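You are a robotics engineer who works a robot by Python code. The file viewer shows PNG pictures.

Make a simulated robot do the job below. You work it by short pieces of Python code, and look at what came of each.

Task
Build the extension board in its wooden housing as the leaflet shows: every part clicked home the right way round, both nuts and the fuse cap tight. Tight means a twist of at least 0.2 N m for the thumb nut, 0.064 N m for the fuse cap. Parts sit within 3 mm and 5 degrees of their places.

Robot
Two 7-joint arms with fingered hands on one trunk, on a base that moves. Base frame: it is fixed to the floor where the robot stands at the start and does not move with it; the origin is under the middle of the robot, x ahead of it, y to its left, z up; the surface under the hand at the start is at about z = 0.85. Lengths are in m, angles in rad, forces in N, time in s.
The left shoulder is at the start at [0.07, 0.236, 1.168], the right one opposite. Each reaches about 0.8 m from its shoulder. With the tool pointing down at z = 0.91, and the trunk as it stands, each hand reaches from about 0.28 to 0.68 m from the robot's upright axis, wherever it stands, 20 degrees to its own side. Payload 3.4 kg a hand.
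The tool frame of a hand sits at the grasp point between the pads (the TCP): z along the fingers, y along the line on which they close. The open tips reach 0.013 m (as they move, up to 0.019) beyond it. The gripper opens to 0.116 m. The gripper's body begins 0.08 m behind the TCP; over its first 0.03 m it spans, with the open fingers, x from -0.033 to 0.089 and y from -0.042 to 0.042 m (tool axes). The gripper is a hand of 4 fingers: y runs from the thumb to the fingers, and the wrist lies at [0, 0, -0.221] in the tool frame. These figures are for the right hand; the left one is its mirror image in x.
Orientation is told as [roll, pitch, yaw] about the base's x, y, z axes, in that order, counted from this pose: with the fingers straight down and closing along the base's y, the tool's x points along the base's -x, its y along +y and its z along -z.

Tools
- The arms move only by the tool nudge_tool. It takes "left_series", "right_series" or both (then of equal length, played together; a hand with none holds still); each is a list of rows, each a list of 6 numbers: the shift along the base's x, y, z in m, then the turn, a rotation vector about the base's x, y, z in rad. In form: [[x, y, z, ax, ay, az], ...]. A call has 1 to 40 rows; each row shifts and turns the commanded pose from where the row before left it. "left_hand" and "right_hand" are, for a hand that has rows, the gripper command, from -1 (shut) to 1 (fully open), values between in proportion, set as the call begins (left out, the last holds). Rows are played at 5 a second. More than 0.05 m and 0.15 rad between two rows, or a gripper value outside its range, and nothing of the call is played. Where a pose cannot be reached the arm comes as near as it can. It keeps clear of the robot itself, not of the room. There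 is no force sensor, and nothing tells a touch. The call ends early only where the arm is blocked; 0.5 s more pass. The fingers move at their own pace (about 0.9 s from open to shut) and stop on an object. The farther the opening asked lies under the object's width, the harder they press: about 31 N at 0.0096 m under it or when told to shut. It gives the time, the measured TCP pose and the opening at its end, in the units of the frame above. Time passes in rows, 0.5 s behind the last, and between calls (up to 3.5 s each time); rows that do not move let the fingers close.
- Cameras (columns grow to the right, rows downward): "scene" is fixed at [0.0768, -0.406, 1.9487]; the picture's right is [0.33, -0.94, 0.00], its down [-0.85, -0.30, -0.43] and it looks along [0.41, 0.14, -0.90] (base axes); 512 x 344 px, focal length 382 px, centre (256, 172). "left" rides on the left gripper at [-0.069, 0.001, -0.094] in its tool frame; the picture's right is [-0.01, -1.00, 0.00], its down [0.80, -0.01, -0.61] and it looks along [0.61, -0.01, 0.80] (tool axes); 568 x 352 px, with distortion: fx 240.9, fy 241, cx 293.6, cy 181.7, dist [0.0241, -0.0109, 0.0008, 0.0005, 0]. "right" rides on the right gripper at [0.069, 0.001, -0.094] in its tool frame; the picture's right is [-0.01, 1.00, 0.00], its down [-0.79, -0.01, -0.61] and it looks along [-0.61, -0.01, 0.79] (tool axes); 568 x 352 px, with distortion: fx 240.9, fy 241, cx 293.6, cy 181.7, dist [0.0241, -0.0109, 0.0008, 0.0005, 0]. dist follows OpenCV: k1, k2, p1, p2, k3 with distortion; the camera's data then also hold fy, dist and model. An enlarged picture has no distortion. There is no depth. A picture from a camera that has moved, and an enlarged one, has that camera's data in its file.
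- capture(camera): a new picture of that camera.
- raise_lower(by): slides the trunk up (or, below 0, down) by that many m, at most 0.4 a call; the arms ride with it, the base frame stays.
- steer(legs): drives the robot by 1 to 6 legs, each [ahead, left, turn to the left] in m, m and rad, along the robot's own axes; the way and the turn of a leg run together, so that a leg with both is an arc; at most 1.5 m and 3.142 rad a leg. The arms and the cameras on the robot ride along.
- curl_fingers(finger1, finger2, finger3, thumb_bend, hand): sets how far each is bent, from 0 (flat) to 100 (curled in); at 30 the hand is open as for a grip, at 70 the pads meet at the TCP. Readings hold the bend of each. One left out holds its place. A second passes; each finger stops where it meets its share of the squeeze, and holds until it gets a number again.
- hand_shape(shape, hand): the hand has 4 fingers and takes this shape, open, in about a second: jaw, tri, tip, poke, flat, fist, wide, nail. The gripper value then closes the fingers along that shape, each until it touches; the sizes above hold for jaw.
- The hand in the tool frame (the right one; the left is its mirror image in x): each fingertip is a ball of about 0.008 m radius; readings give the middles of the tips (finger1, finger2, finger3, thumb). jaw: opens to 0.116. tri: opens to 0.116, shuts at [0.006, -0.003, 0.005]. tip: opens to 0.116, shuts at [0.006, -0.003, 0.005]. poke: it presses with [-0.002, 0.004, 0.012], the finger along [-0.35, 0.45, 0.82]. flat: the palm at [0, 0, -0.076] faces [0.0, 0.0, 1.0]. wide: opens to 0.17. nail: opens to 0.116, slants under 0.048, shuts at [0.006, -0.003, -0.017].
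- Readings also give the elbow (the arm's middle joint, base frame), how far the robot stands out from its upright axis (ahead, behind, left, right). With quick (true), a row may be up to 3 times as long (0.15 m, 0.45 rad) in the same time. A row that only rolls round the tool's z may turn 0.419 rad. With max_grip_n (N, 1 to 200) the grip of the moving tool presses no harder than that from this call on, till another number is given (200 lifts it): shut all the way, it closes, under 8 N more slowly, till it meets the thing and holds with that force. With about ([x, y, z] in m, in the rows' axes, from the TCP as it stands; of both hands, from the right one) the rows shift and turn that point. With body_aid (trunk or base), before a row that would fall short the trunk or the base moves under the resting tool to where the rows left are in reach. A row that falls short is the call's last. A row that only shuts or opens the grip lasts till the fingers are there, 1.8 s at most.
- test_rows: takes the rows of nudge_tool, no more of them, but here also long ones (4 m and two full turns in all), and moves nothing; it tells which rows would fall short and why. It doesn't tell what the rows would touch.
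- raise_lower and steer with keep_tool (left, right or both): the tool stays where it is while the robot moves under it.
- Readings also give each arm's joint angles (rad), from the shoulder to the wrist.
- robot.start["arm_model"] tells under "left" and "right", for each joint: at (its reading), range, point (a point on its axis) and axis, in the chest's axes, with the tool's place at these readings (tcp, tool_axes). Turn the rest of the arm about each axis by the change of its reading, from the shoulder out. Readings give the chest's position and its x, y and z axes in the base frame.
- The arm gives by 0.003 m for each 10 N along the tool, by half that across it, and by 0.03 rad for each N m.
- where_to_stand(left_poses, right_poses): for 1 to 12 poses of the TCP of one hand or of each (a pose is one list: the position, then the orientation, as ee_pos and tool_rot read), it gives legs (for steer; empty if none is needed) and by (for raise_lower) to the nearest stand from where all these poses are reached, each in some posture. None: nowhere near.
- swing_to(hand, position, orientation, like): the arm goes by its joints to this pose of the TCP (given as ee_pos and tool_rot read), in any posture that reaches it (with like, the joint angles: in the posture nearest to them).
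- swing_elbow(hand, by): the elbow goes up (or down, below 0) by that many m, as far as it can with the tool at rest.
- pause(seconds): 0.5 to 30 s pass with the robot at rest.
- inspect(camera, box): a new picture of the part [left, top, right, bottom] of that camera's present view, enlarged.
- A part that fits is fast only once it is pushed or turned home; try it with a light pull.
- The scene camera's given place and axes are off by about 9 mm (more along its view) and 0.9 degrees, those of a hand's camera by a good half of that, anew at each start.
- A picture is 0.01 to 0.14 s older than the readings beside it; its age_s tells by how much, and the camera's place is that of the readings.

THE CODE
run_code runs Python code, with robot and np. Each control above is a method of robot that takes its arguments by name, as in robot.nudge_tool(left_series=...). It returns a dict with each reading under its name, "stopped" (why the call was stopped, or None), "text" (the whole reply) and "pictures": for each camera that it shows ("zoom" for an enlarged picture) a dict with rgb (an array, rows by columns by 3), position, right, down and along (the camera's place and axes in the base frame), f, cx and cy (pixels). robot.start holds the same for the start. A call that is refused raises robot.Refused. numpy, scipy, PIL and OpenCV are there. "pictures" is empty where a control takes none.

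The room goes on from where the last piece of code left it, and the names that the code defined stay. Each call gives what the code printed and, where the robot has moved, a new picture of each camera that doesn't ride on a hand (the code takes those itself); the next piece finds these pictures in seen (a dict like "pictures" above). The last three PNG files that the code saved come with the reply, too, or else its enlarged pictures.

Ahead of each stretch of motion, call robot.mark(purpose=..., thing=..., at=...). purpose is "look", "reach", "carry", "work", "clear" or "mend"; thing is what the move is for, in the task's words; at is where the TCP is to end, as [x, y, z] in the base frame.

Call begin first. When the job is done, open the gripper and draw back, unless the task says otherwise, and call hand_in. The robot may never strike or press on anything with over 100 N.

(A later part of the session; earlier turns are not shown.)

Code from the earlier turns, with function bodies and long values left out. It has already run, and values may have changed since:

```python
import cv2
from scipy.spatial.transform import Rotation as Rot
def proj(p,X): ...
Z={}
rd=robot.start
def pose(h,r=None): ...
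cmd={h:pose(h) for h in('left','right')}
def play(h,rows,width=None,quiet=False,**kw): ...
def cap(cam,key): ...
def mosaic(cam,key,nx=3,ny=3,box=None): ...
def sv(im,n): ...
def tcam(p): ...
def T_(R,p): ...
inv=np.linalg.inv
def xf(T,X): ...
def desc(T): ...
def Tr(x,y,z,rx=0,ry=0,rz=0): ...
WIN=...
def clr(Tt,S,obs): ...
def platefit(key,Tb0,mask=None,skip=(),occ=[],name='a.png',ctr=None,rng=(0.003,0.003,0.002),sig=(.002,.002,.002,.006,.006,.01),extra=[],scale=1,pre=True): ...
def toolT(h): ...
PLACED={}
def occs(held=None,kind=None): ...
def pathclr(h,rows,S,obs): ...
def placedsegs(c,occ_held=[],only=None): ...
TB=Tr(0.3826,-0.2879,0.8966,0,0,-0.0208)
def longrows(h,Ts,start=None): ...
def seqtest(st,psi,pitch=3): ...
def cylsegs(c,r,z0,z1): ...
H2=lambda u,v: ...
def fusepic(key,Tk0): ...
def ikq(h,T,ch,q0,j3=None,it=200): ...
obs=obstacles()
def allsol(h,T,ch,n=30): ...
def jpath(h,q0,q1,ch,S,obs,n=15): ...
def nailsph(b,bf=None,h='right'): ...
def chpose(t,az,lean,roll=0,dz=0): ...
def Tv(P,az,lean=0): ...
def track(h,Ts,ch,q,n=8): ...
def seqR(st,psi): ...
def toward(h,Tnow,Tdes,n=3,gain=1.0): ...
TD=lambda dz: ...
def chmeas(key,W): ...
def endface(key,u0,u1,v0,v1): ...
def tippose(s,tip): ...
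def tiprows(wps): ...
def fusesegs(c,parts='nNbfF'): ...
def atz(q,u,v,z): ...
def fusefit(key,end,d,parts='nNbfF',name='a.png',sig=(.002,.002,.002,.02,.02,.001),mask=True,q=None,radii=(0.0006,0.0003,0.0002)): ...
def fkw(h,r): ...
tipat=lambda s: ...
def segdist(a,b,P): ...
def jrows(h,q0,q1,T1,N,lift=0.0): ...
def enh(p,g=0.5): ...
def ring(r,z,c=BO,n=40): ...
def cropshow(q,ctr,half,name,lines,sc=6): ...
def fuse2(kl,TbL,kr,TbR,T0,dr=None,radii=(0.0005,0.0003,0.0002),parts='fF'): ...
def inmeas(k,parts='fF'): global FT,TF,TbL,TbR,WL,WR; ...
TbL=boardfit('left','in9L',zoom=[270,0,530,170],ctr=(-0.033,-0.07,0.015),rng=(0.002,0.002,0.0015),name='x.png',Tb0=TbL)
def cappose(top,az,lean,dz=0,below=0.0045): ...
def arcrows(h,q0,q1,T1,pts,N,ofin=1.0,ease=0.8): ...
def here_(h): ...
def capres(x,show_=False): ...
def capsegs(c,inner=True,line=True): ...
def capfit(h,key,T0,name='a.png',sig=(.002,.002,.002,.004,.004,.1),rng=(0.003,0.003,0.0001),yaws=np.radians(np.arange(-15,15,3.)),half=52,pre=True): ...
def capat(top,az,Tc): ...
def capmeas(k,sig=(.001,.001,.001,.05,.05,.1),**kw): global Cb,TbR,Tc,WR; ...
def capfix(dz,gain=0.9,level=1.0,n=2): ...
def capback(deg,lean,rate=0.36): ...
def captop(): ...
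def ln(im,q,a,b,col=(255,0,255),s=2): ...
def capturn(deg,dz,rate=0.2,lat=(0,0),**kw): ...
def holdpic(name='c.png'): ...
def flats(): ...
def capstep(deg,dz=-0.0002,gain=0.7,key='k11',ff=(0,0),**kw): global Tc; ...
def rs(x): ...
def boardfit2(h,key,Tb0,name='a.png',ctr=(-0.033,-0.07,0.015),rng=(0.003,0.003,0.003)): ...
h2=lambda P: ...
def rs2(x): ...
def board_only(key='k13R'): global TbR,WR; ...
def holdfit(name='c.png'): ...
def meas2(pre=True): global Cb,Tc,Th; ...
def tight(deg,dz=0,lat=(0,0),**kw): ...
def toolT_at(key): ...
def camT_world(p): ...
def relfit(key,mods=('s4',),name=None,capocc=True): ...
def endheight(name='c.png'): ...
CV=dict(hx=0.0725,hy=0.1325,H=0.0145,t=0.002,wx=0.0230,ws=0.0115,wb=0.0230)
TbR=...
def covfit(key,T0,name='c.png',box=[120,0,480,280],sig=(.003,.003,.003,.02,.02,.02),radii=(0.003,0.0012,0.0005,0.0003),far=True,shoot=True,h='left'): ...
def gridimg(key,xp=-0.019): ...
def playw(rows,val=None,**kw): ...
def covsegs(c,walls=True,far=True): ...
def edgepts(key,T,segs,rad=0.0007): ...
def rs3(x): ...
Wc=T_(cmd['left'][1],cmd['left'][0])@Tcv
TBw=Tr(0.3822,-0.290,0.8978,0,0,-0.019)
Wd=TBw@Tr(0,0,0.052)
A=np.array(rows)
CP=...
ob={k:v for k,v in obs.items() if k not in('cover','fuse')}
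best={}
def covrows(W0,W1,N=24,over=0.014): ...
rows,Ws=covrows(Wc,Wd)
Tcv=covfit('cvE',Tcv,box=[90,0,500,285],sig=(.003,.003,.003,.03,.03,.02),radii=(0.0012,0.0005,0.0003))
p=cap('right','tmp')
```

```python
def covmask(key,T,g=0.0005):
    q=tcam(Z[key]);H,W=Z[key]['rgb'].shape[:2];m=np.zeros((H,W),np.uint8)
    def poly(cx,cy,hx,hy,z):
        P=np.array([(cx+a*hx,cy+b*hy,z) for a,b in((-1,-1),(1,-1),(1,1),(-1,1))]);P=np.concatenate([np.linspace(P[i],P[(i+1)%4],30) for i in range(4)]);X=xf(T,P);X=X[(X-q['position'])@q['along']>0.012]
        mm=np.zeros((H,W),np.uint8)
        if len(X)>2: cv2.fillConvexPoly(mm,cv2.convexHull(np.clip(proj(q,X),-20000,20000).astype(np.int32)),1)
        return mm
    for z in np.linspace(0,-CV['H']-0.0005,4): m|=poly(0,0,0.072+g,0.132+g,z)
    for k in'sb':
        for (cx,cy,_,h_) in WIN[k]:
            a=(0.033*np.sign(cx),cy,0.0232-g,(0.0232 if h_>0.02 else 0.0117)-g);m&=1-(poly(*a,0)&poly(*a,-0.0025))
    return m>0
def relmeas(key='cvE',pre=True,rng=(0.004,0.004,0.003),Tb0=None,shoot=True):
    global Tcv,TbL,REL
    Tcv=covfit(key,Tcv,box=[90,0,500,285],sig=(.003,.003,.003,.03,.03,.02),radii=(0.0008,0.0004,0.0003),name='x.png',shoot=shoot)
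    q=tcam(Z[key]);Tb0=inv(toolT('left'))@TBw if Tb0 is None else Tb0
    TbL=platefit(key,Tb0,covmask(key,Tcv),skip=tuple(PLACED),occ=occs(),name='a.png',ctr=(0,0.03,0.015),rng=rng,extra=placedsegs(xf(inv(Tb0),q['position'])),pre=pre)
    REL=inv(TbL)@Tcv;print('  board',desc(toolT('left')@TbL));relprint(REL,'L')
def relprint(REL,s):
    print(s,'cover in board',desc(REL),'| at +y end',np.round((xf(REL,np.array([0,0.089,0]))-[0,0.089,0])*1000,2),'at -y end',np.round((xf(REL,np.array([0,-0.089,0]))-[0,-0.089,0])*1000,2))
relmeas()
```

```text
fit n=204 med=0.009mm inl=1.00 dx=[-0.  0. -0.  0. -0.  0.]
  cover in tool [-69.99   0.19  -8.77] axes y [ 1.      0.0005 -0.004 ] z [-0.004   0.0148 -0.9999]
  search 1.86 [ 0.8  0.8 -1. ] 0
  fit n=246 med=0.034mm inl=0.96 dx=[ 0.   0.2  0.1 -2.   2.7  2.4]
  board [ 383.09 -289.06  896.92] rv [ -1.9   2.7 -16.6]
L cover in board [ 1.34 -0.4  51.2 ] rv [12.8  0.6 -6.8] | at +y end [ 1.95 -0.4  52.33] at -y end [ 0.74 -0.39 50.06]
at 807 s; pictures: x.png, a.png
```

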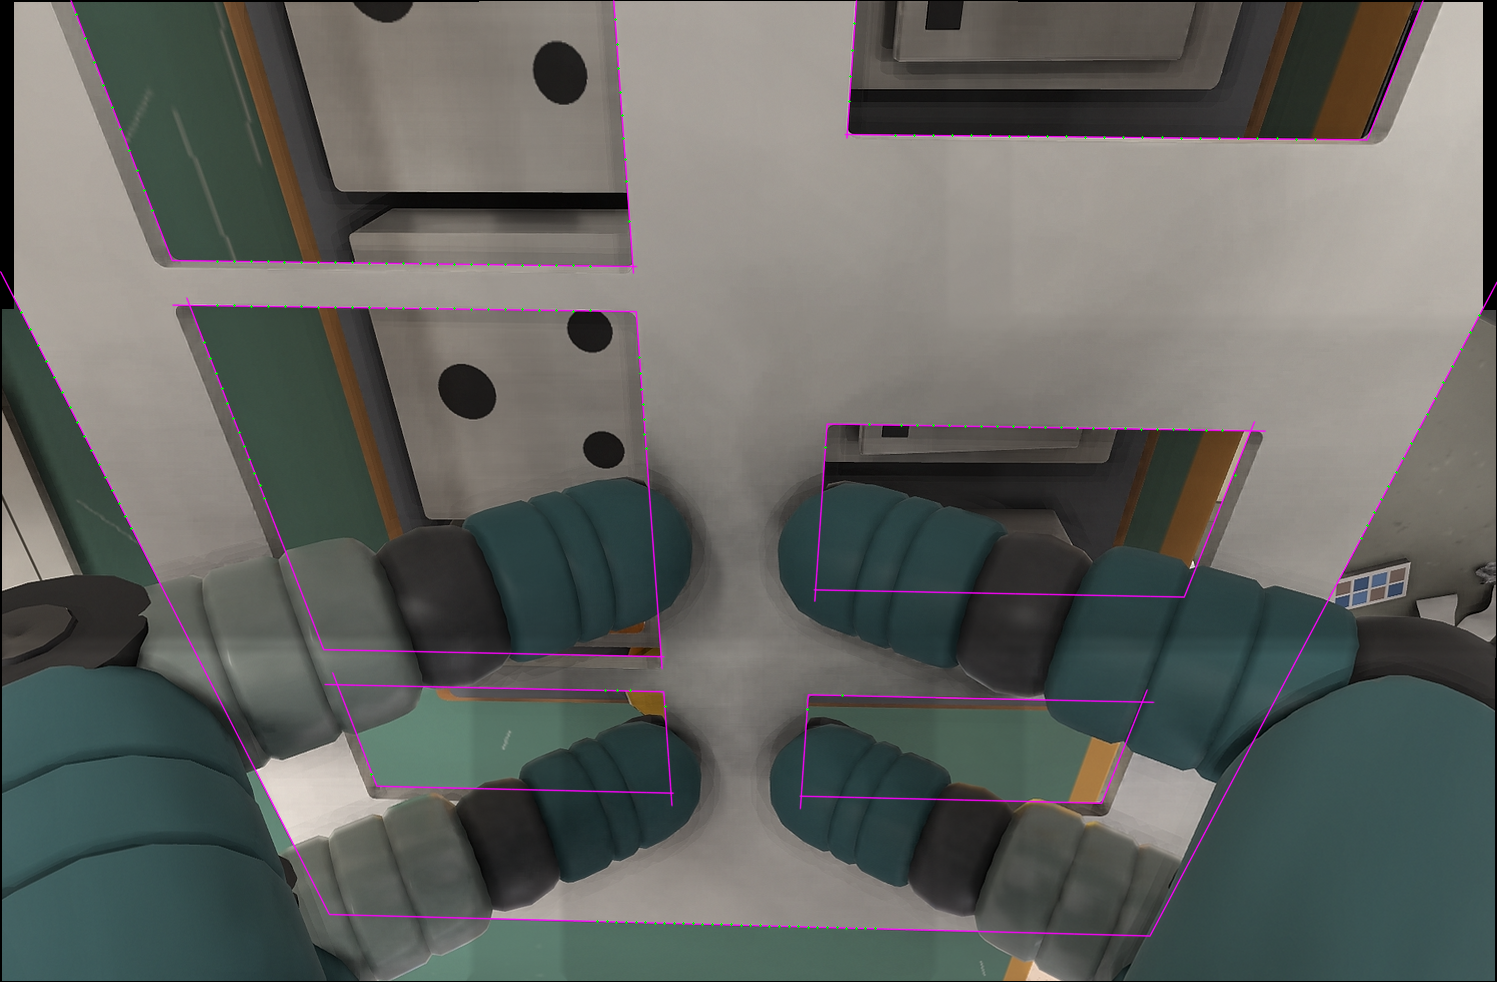

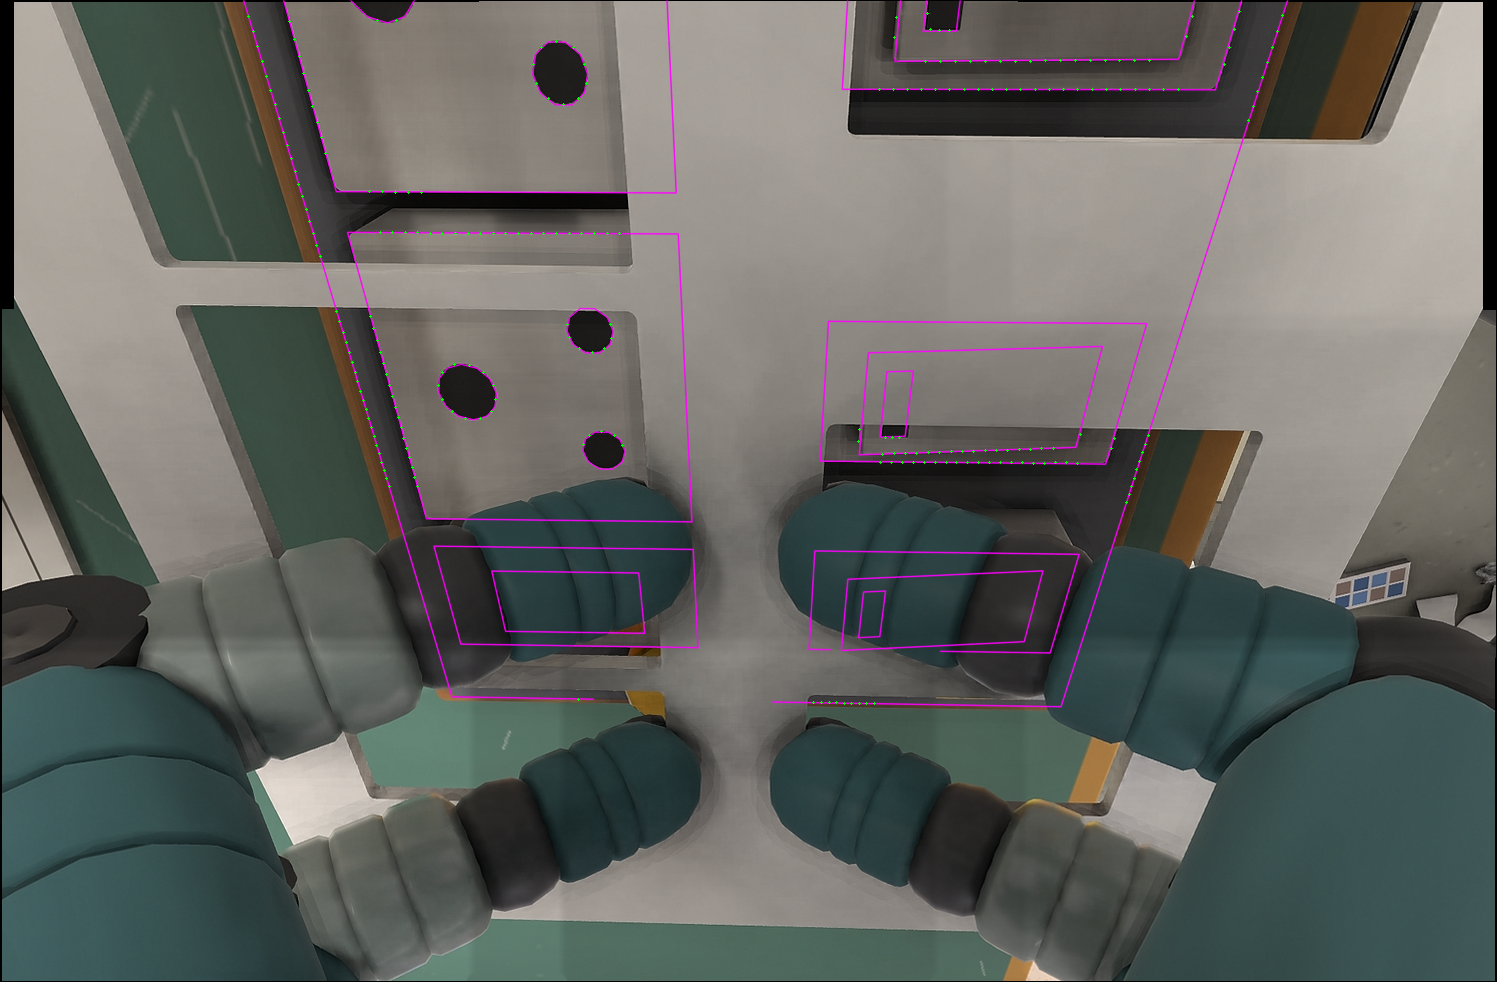

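```python
def relmeasR(key='cvR',box=[205,165,390,316]):
    global TbR,RELR
    mosaic('right',key,2,3,box);q=tcam(Z[key])
    T=TbR@REL;T=covfit(key,T,shoot=False,name='b.png',radii=(0.002,0.001,0.0005,0.0003),h='right')
    m=covmask(key,T,0.0007)
    Tb=platefit(key,TbR,m,skip=tuple(PLACED),occ=occs(),name='c.png',ctr=(0,-0.08,0.01),rng=(0.0015,0.0015,0.0008),sig=(.001,.001,.001,.002,.002,.002),extra=placedsegs(xf(inv(TbR),q['position'])))
    RELR=inv(Tb)@T;relprint(RELR,'R');return Tb
TbR_=relmeasR()
```

```text
fit n=496 med=0.029mm inl=0.84 dx=[ 0.9 -0.5  0.5  0.9  2.  -1.1]
  cover in tool [-240.92   -2.34   34.04] axes y [-0.9993 -0.0347 -0.0157] z [ 0.0158 -0.0018 -0.9999]
  search 1.82 [0.9 0.5 0. ] 0
  fit n=333 med=0.041mm inl=0.75 dx=[-0.1 -0.6  0.1  1.6  2.2 -0.9]
R cover in board [ 1.32 -0.72 51.37] rv [12.1  0.4 -7. ] | at +y end [ 1.94 -0.73 52.45] at -y end [ 0.7  -0.72 50.3 ]
at 807 s; pictures: b.png, c.png
```

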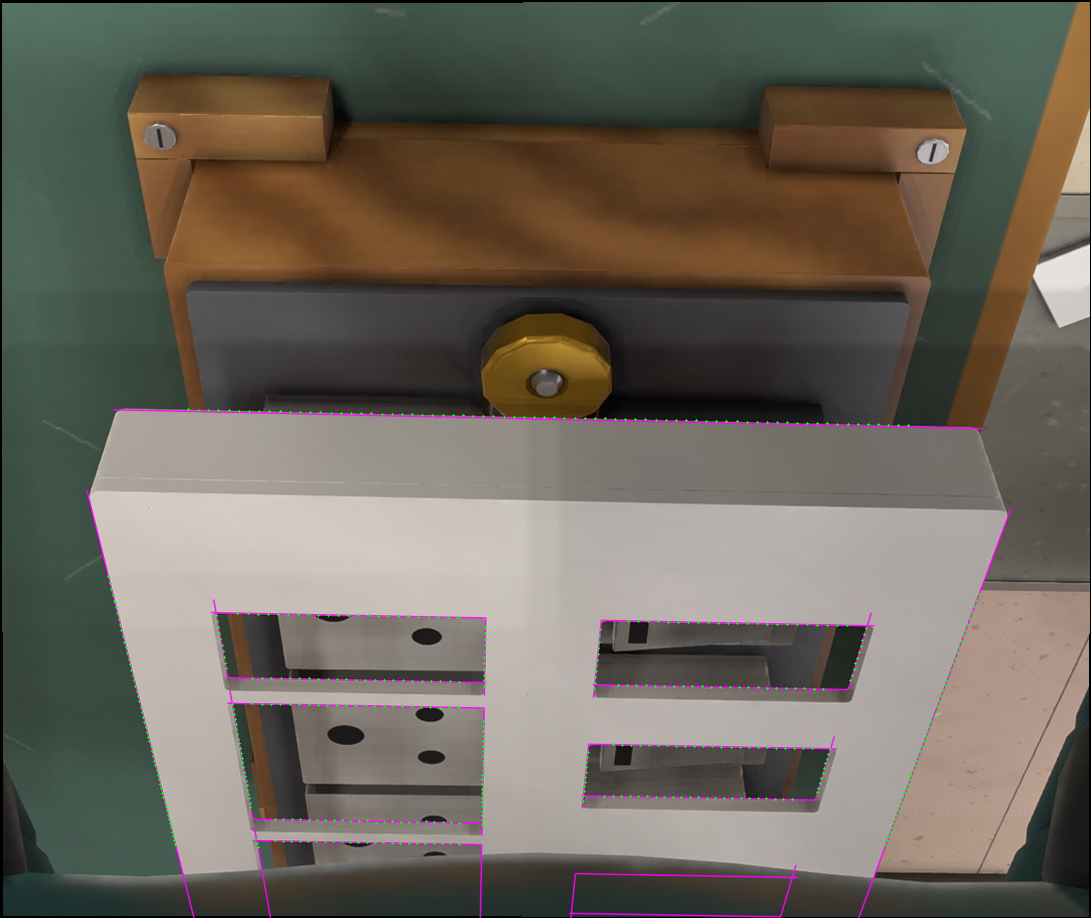

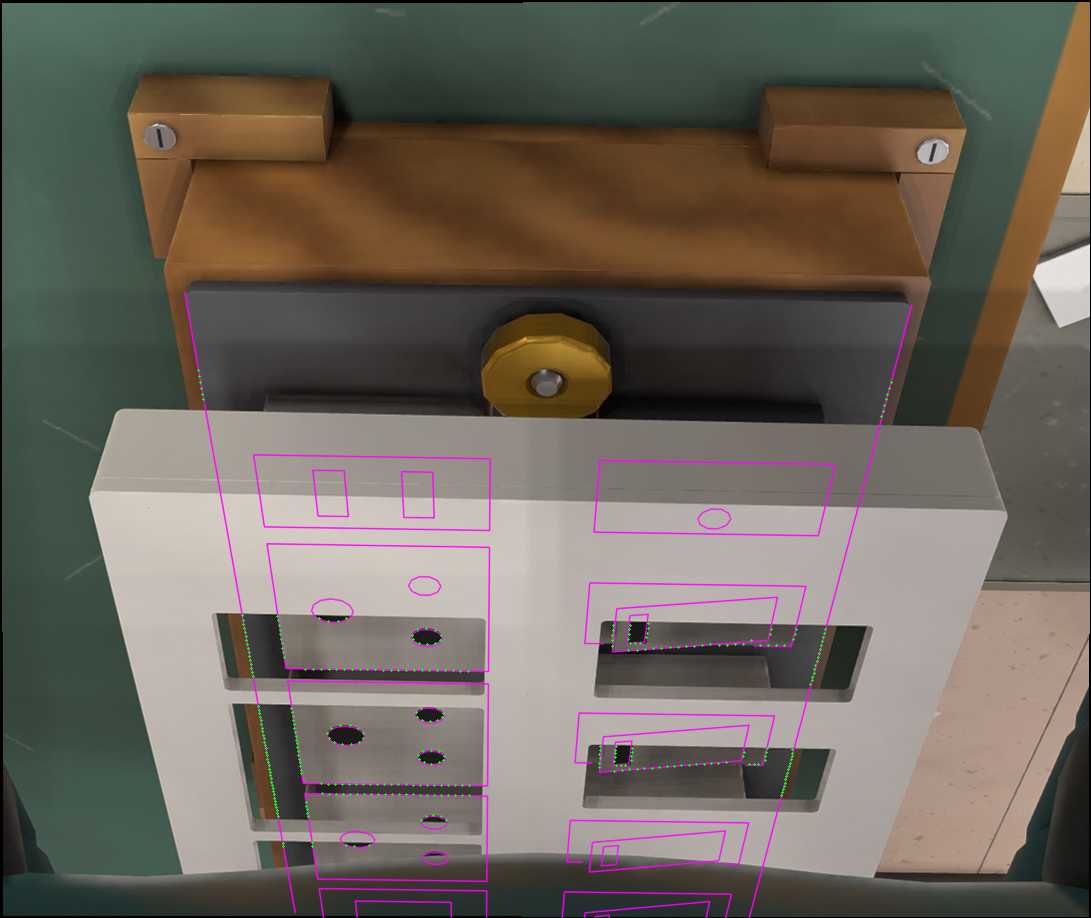

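```python
def RD(dz=0,tilt=0.05): return Tr(0,-0.0003,0.0203+dz,tilt,0,0)
ob={k:v for k,v in obs.items() if k[:2] in('s0','s1','b0','b1')};print({k:v[1:] for k,v in ob.items()})
for b in(0.0125,0.017,0.021): print(b,clr(TB@RD()@inv(Tcv),nailsph(b,h='left'),ob))
def avgrel():
    T=REL.copy();T[:3,3]=(REL[:3,3]+RELR[:3,3])/2;T[:3,:3]=Rot.from_matrix([REL[:3,:3],RELR[:3,:3]]).mean().as_matrix();return T
def covgo(Rdes,n,**kw):
    rows=toward('left',avgrel()@inv(Tcv),Rdes@inv(Tcv),n=n);print('move',np.round(np.sum(rows,0)*1000,1));W=toolT('left')@TbL
    play('left',rows,**kw);relmeas(Tb0=inv(toolT('left'))@W,rng=(0.003,0.003,0.002));relmeasR()
covgo(RD(0.007),6)
```

```text
{'b1': ((-0.0225, -0.0225, -0.0153), (0.0225, 0.0225, 0)), 's1': ((-0.0225, -0.011, -0.0152), (0.0225, 0.011, 0)), 's1_top': ((-0.017, -0.008, 0), (0.017, 0.008, 0.004)), 'b0': ((-0.0225, -0.011, -0.0152), (0.0225, 0.011, 0)), 'b0_top': ((-0.017, -0.008, 0), (0.017, 0.008, 0.0015)), 's0': ((-0.0225, -0.011, -0.0152), (0.0225, 0.011, 0)), 's0_top': ((-0.017, -0.008, 0), (0.017, 0.008, 0.004))}
0.0125 {'b1': 3.7, 's1': 3.3, 's1_top': 4.0, 'b0': 5.4, 'b0_top': 7.0, 's0': 5.1, 's0_top': 5.3}
0.017 {'b1': 3.7, 's1': 3.3, 's1_top': 0.5, 'b0': 5.5, 'b0_top': 4.2, 's0': 5.0, 's0_top': 1.4}
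0.021 {'b1': 3.8, 's1': 3.2, 's1_top': -0.8, 'b0': 5.5, 'b0_top': 4.0, 's0': 5.0, 's0_top': 1.0}
move [ -1.9   0.5 -21.3  37.5  -1.3   6.8]
left pos [ 0.3843 -0.2199  0.9189] rot [ 0.01   0.039 -1.581] err mm [ 4.7 -0.4 -2.3] erot [-0.002  0.002  0.001] w 0.0102 q [1.628, 0.171, -1.66, 1.581, 1.613, -1.545, 1.389]
  fit n=212 med=0.011mm inl=1.00 dx=[ 0.   0.  -0.  -0.4 -1.3  0.1]
  cover in tool [-69.98   0.19  -8.77] axes y [ 1.      0.0004 -0.0036] z [-0.0036  0.0135 -0.9999]
  search 1.84 [-0.6 -0.6  0. ] 0
  fit n=207 med=0.047mm inl=0.92 dx=[ 0.2  0.2 -0.2  1.3  1.5  0.2]
  board [ 382.72 -289.46  896.68] rv [ -0.6   4.2 -16.5]
L cover in board [ 0.86  0.27 28.01] rv [43.6 -1.4  6.7] | at +y end [ 0.26  0.18 31.88] at -y end [ 1.46  0.36 24.13]
  fit n=668 med=0.035mm inl=0.88 dx=[ 0.7 -0.5  0.4  2.7  4.1 -1.6]
  cover in tool [-241.63   -1.68   57.34] axes y [-0.9986 -0.0217 -0.0483] z [ 0.0484 -0.0012 -0.9988]
  search 1.86 [ 0.5 -1.1  0.8] 0
  fit n=344 med=0.049mm inl=0.80 dx=[ 0.   0.2 -0.3  0.   1.9 -1.3]
R cover in board [ 0.9   0.6  27.82] rv [46.3  0.8  6.5] | at +y end [ 0.32  0.51 31.94] at -y end [ 1.47  0.7  23.7 ]
at 808 s; pictures: scene, a.png, b.png, c.png
```

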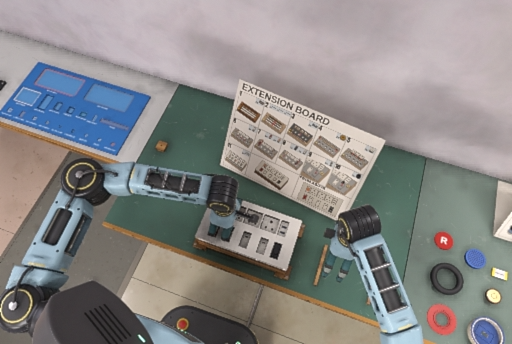

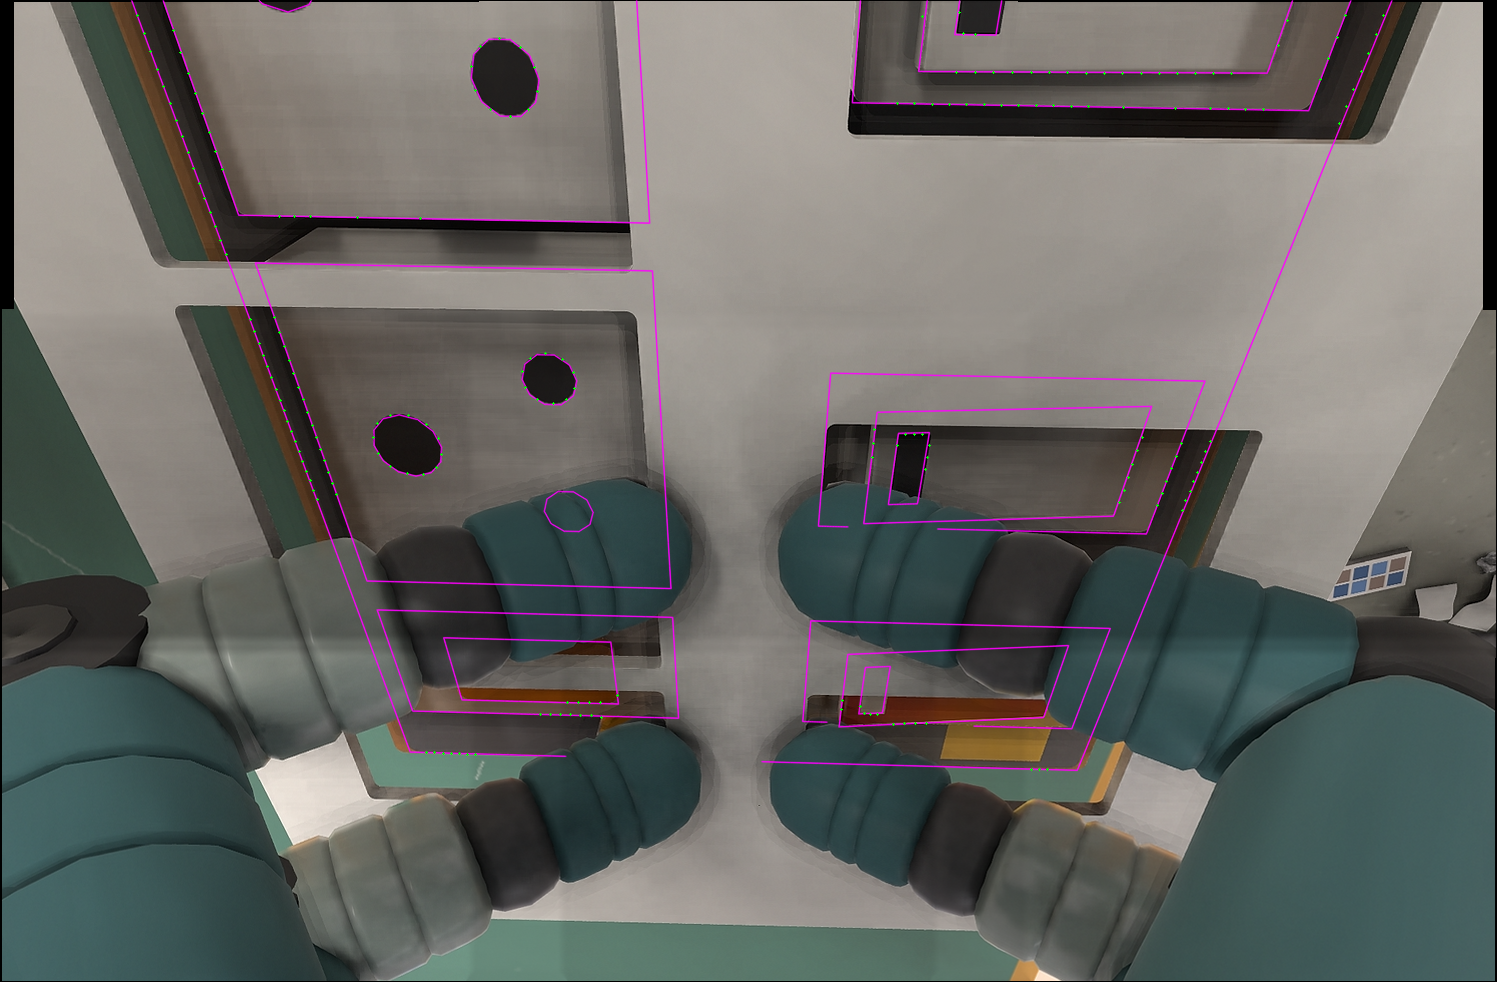

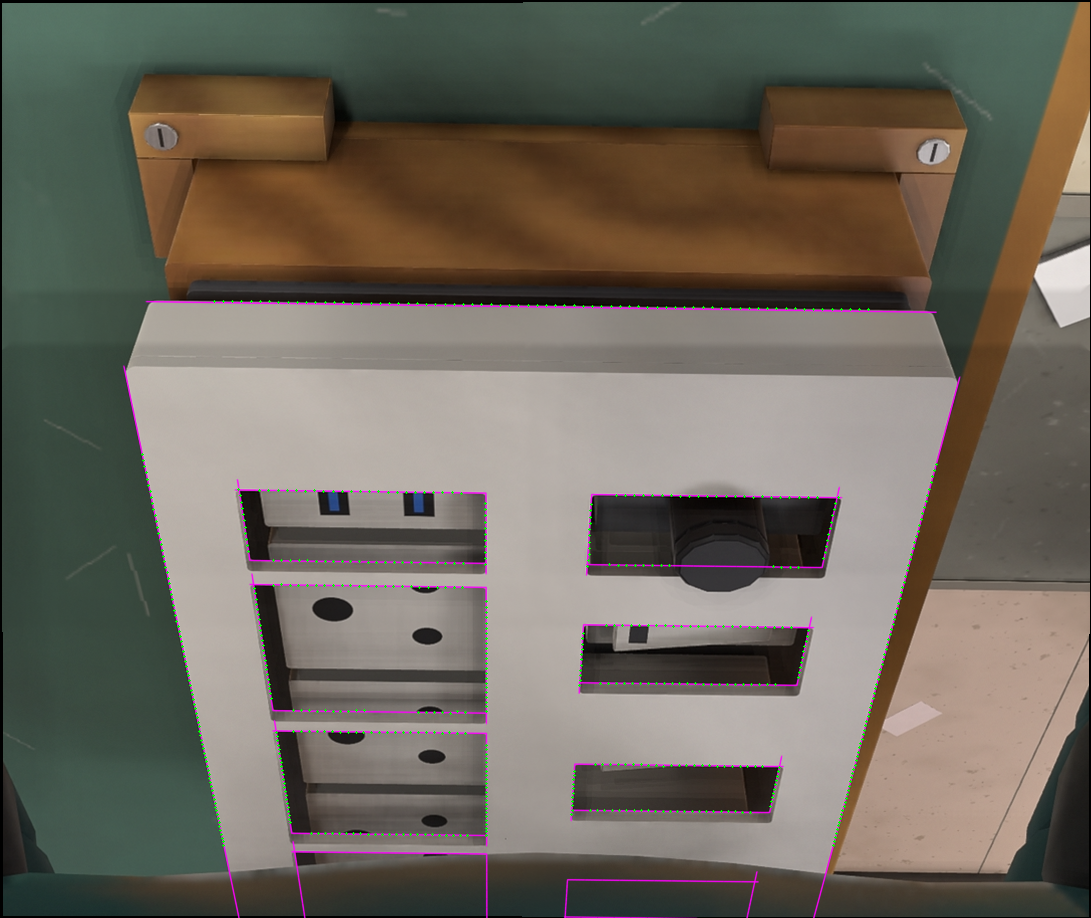

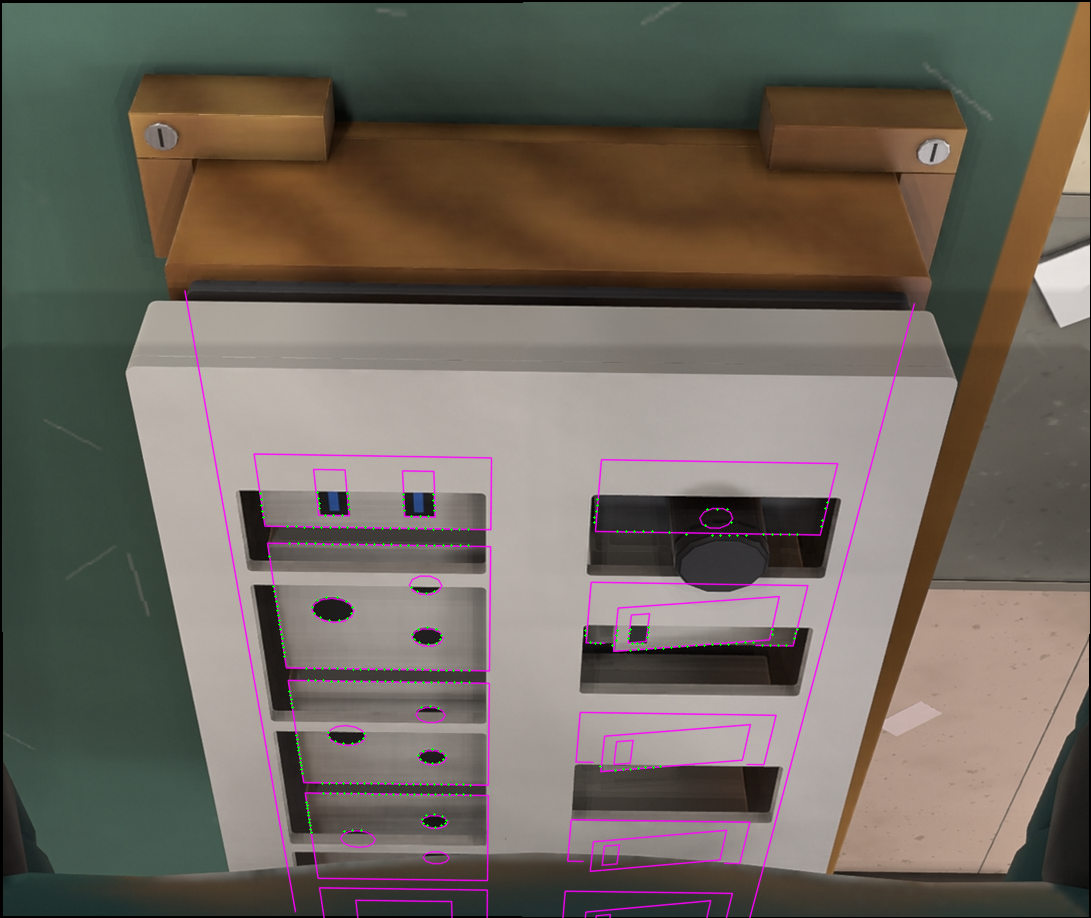

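```python
covgo(RD(0.0035,0.048),2)
```

```text
move [-0.4 -0.7 -3.9  3.1  0.4 -6.6]
left pos [ 0.3834 -0.2202  0.9151] rot [ 0.013  0.039 -1.59 ] err mm [ 4.3  0.  -2.2] erot [-0.005 -0.001 -0.002] w 0.0101 q [1.621, 0.168, -1.665, 1.583, 1.604, -1.538, 1.386]
  fit n=208 med=0.011mm inl=1.00 dx=[-0.1  0.   0.1 -3.2 -7.8 -0.8]
  cover in tool [-69.98   0.12  -8.92] axes y [ 1.      0.0012 -0.0004] z [-0.0004  0.0057 -1.    ]
  search 1.82 [-0.6 -0.6  0.4] 0
  fit n=203 med=0.056mm inl=0.93 dx=[-0.1  0.1 -0.  -1.2 -1.5 -0.8]
  board [ 381.99 -289.97  897.1 ] rv [ -1.8   2.7 -17.2]
L cover in board [-0.1  -0.56 24.13] rv [42.4 -9.9 -2.4] | at +y end [ 0.09 -0.64 27.91] at -y end [-0.3  -0.48 20.35]
  fit n=718 med=0.030mm inl=0.90 dx=[ 0.6 -0.5  0.4  1.1  1.9 -1. ]
  cover in tool [-240.83   -0.6    61.17] axes y [-0.9985 -0.0299 -0.0456] z [ 0.0453  0.0096 -0.9989]
  search 1.88 [ 0.5 -0.3  0.4] 0
  fit n=439 med=0.066mm inl=0.73 dx=[-0.1 -0.8  0.4 -0.7  2.  -1.8]
R cover in board [-0.06 -0.04 23.82] rv [44.2 -9.9 -1.5] | at +y end [ 0.05 -0.12 27.76] at -y end [-0.18  0.05 19.88]
at 809 s; pictures: scene, a.png, b.png, c.png
```

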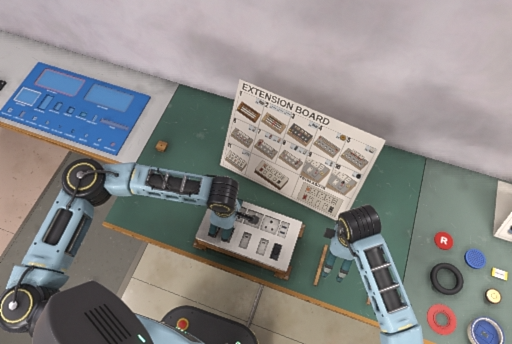

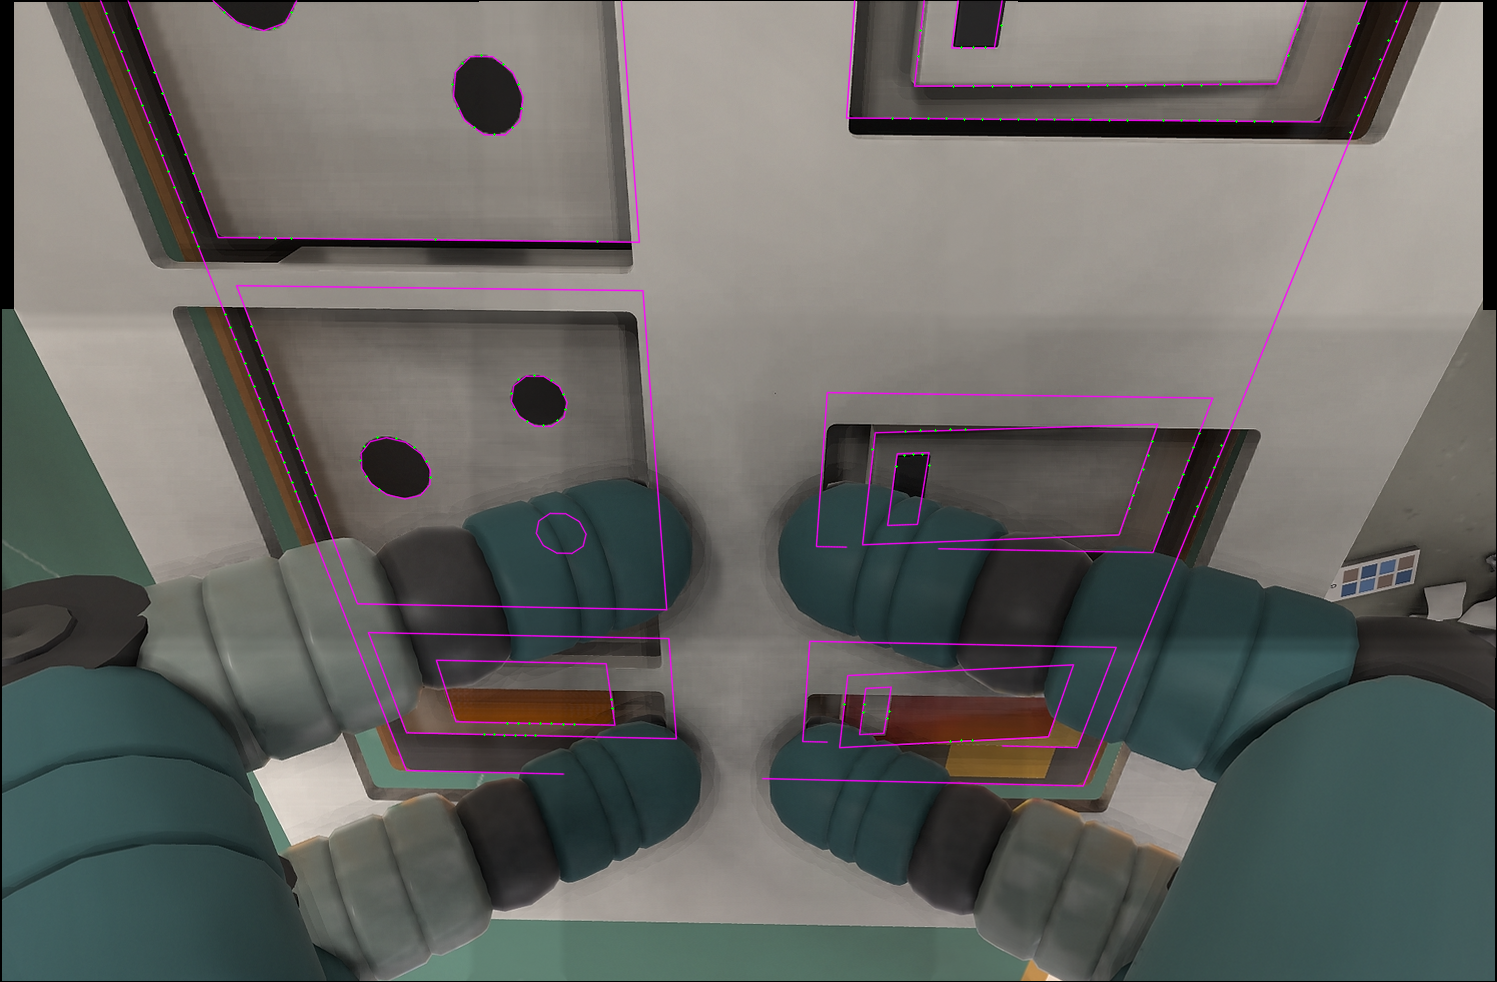

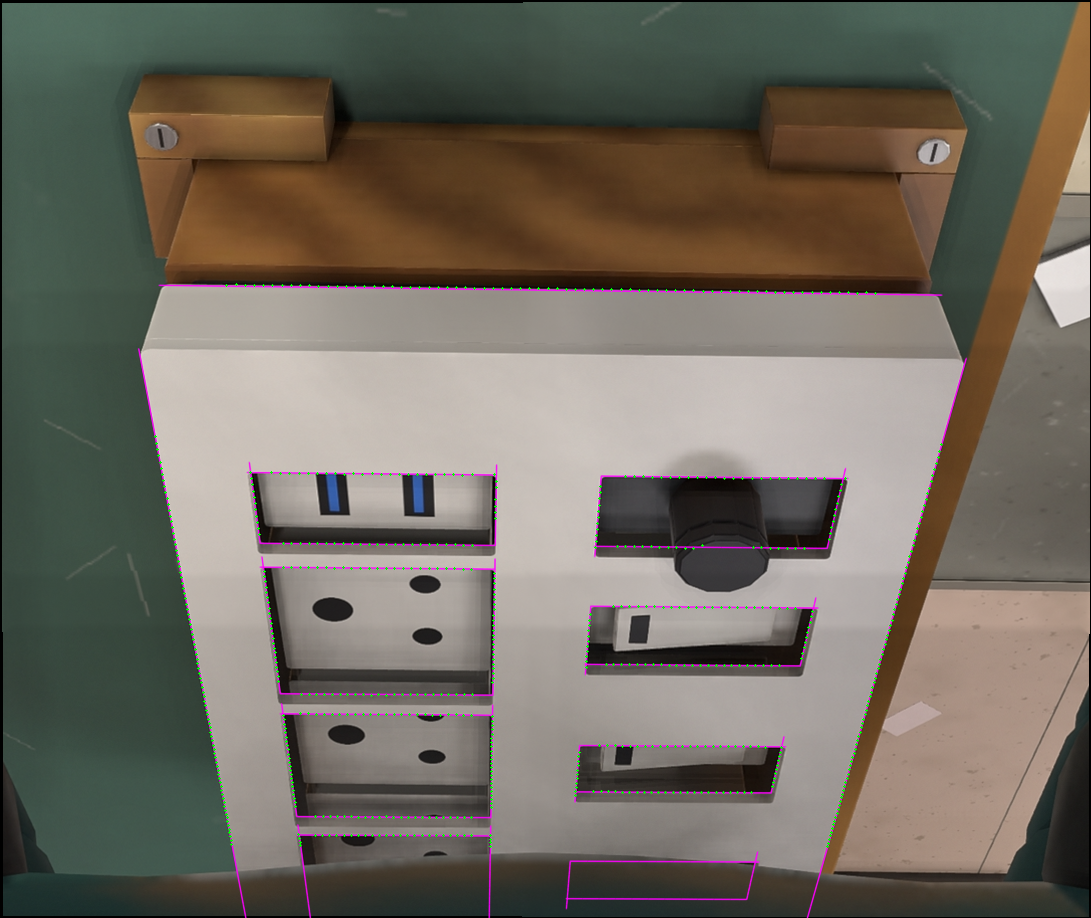

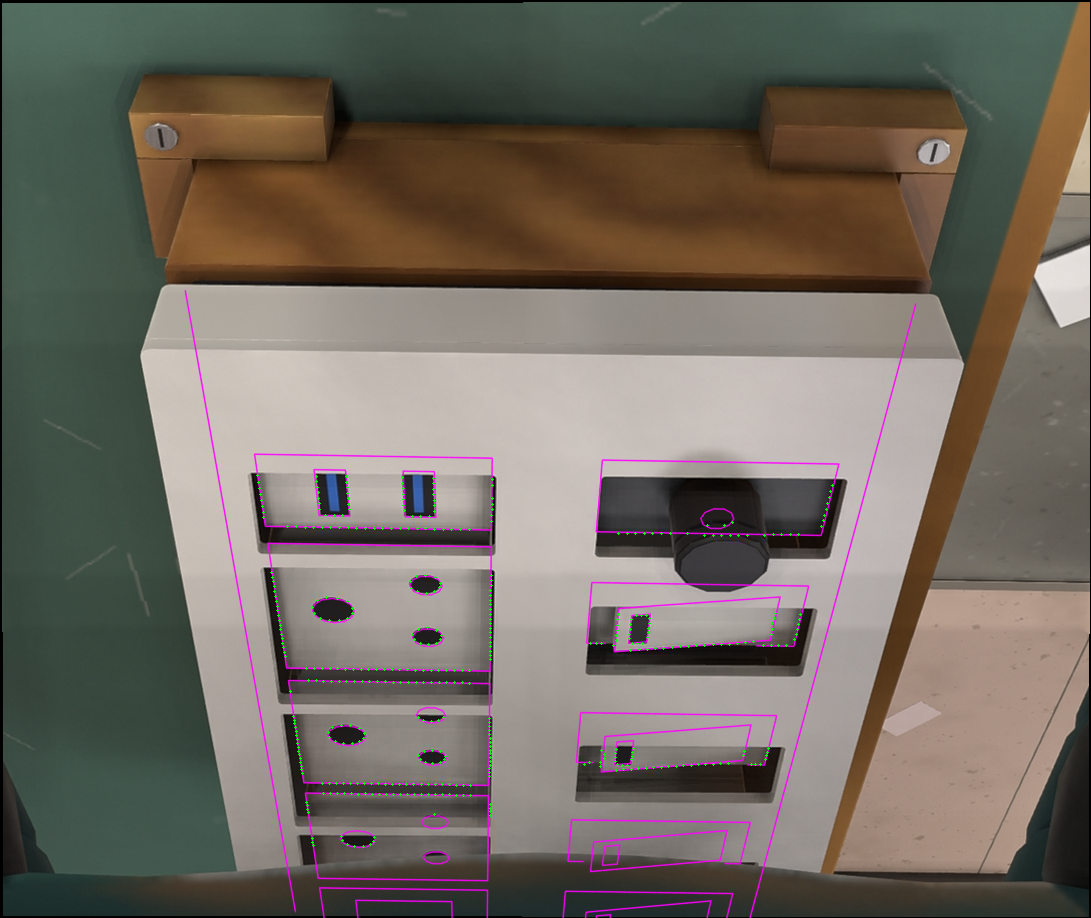

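```python
def covdn(d,rv=(0,0,0),n=1):
    W=toolT('left')@TbL;play('left',[[float(x)/n for x in list(d)+list(rv)]]*n);relmeas(Tb0=inv(toolT('left'))@W,rng=(0.003,0.003,0.002));relmeasR()
covdn([0,0,-0.002],(0.002,0,0))
```

```text
left pos [ 0.3828 -0.2212  0.9133] rot [ 0.013  0.042 -1.591] err mm [ 3.7 -1.  -2. ] erot [-0.004 -0.001 -0.003] w 0.0101 q [1.618, 0.169, -1.669, 1.587, 1.6, -1.534, 1.388]
  fit n=204 med=0.011mm inl=1.00 dx=[-0.  -0.   0.  -0.1 -0.3 -0.1]
  cover in tool [-69.98   0.11  -8.92] axes y [ 1.      0.0014 -0.0004] z [-0.0004  0.0054 -1.    ]
  search 1.83 [-0.2 -0.2  0. ] 0
  fit n=211 med=0.045mm inl=0.88 dx=[ 0.1  0.  -0.2  1.5  0.8  1.4]
  board [ 381.91 -290.11  896.86] rv [ -0.2   3.5 -15.8]
L cover in board [-0.98 -0.51 22.17] rv [ 42.2 -12.   -3.8] | at +y end [-0.66 -0.59 25.93] at -y end [-1.29 -0.43 18.42]
  fit n=733 med=0.033mm inl=0.88 dx=[ 0.7 -0.5  0.5  0.9  3.7 -1.1]
  cover in tool [-240.88    0.23   63.06] axes y [-0.9985 -0.0313 -0.0451] z [ 0.0448  0.0099 -0.9989]
  search 1.9 [ 0.5 -0.7  0.4] 0
  fit n=471 med=0.073mm inl=0.75 dx=[-0.1 -0.2  0.2 -0.   2.2 -1.7]
R cover in board [-0.89 -0.18 22.07] rv [ 43.1 -10.3  -3. ] | at +y end [-0.64 -0.26 25.91] at -y end [-1.14 -0.09 18.23]
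at 810 s; pictures: scene, a.png, b.png, c.png
```

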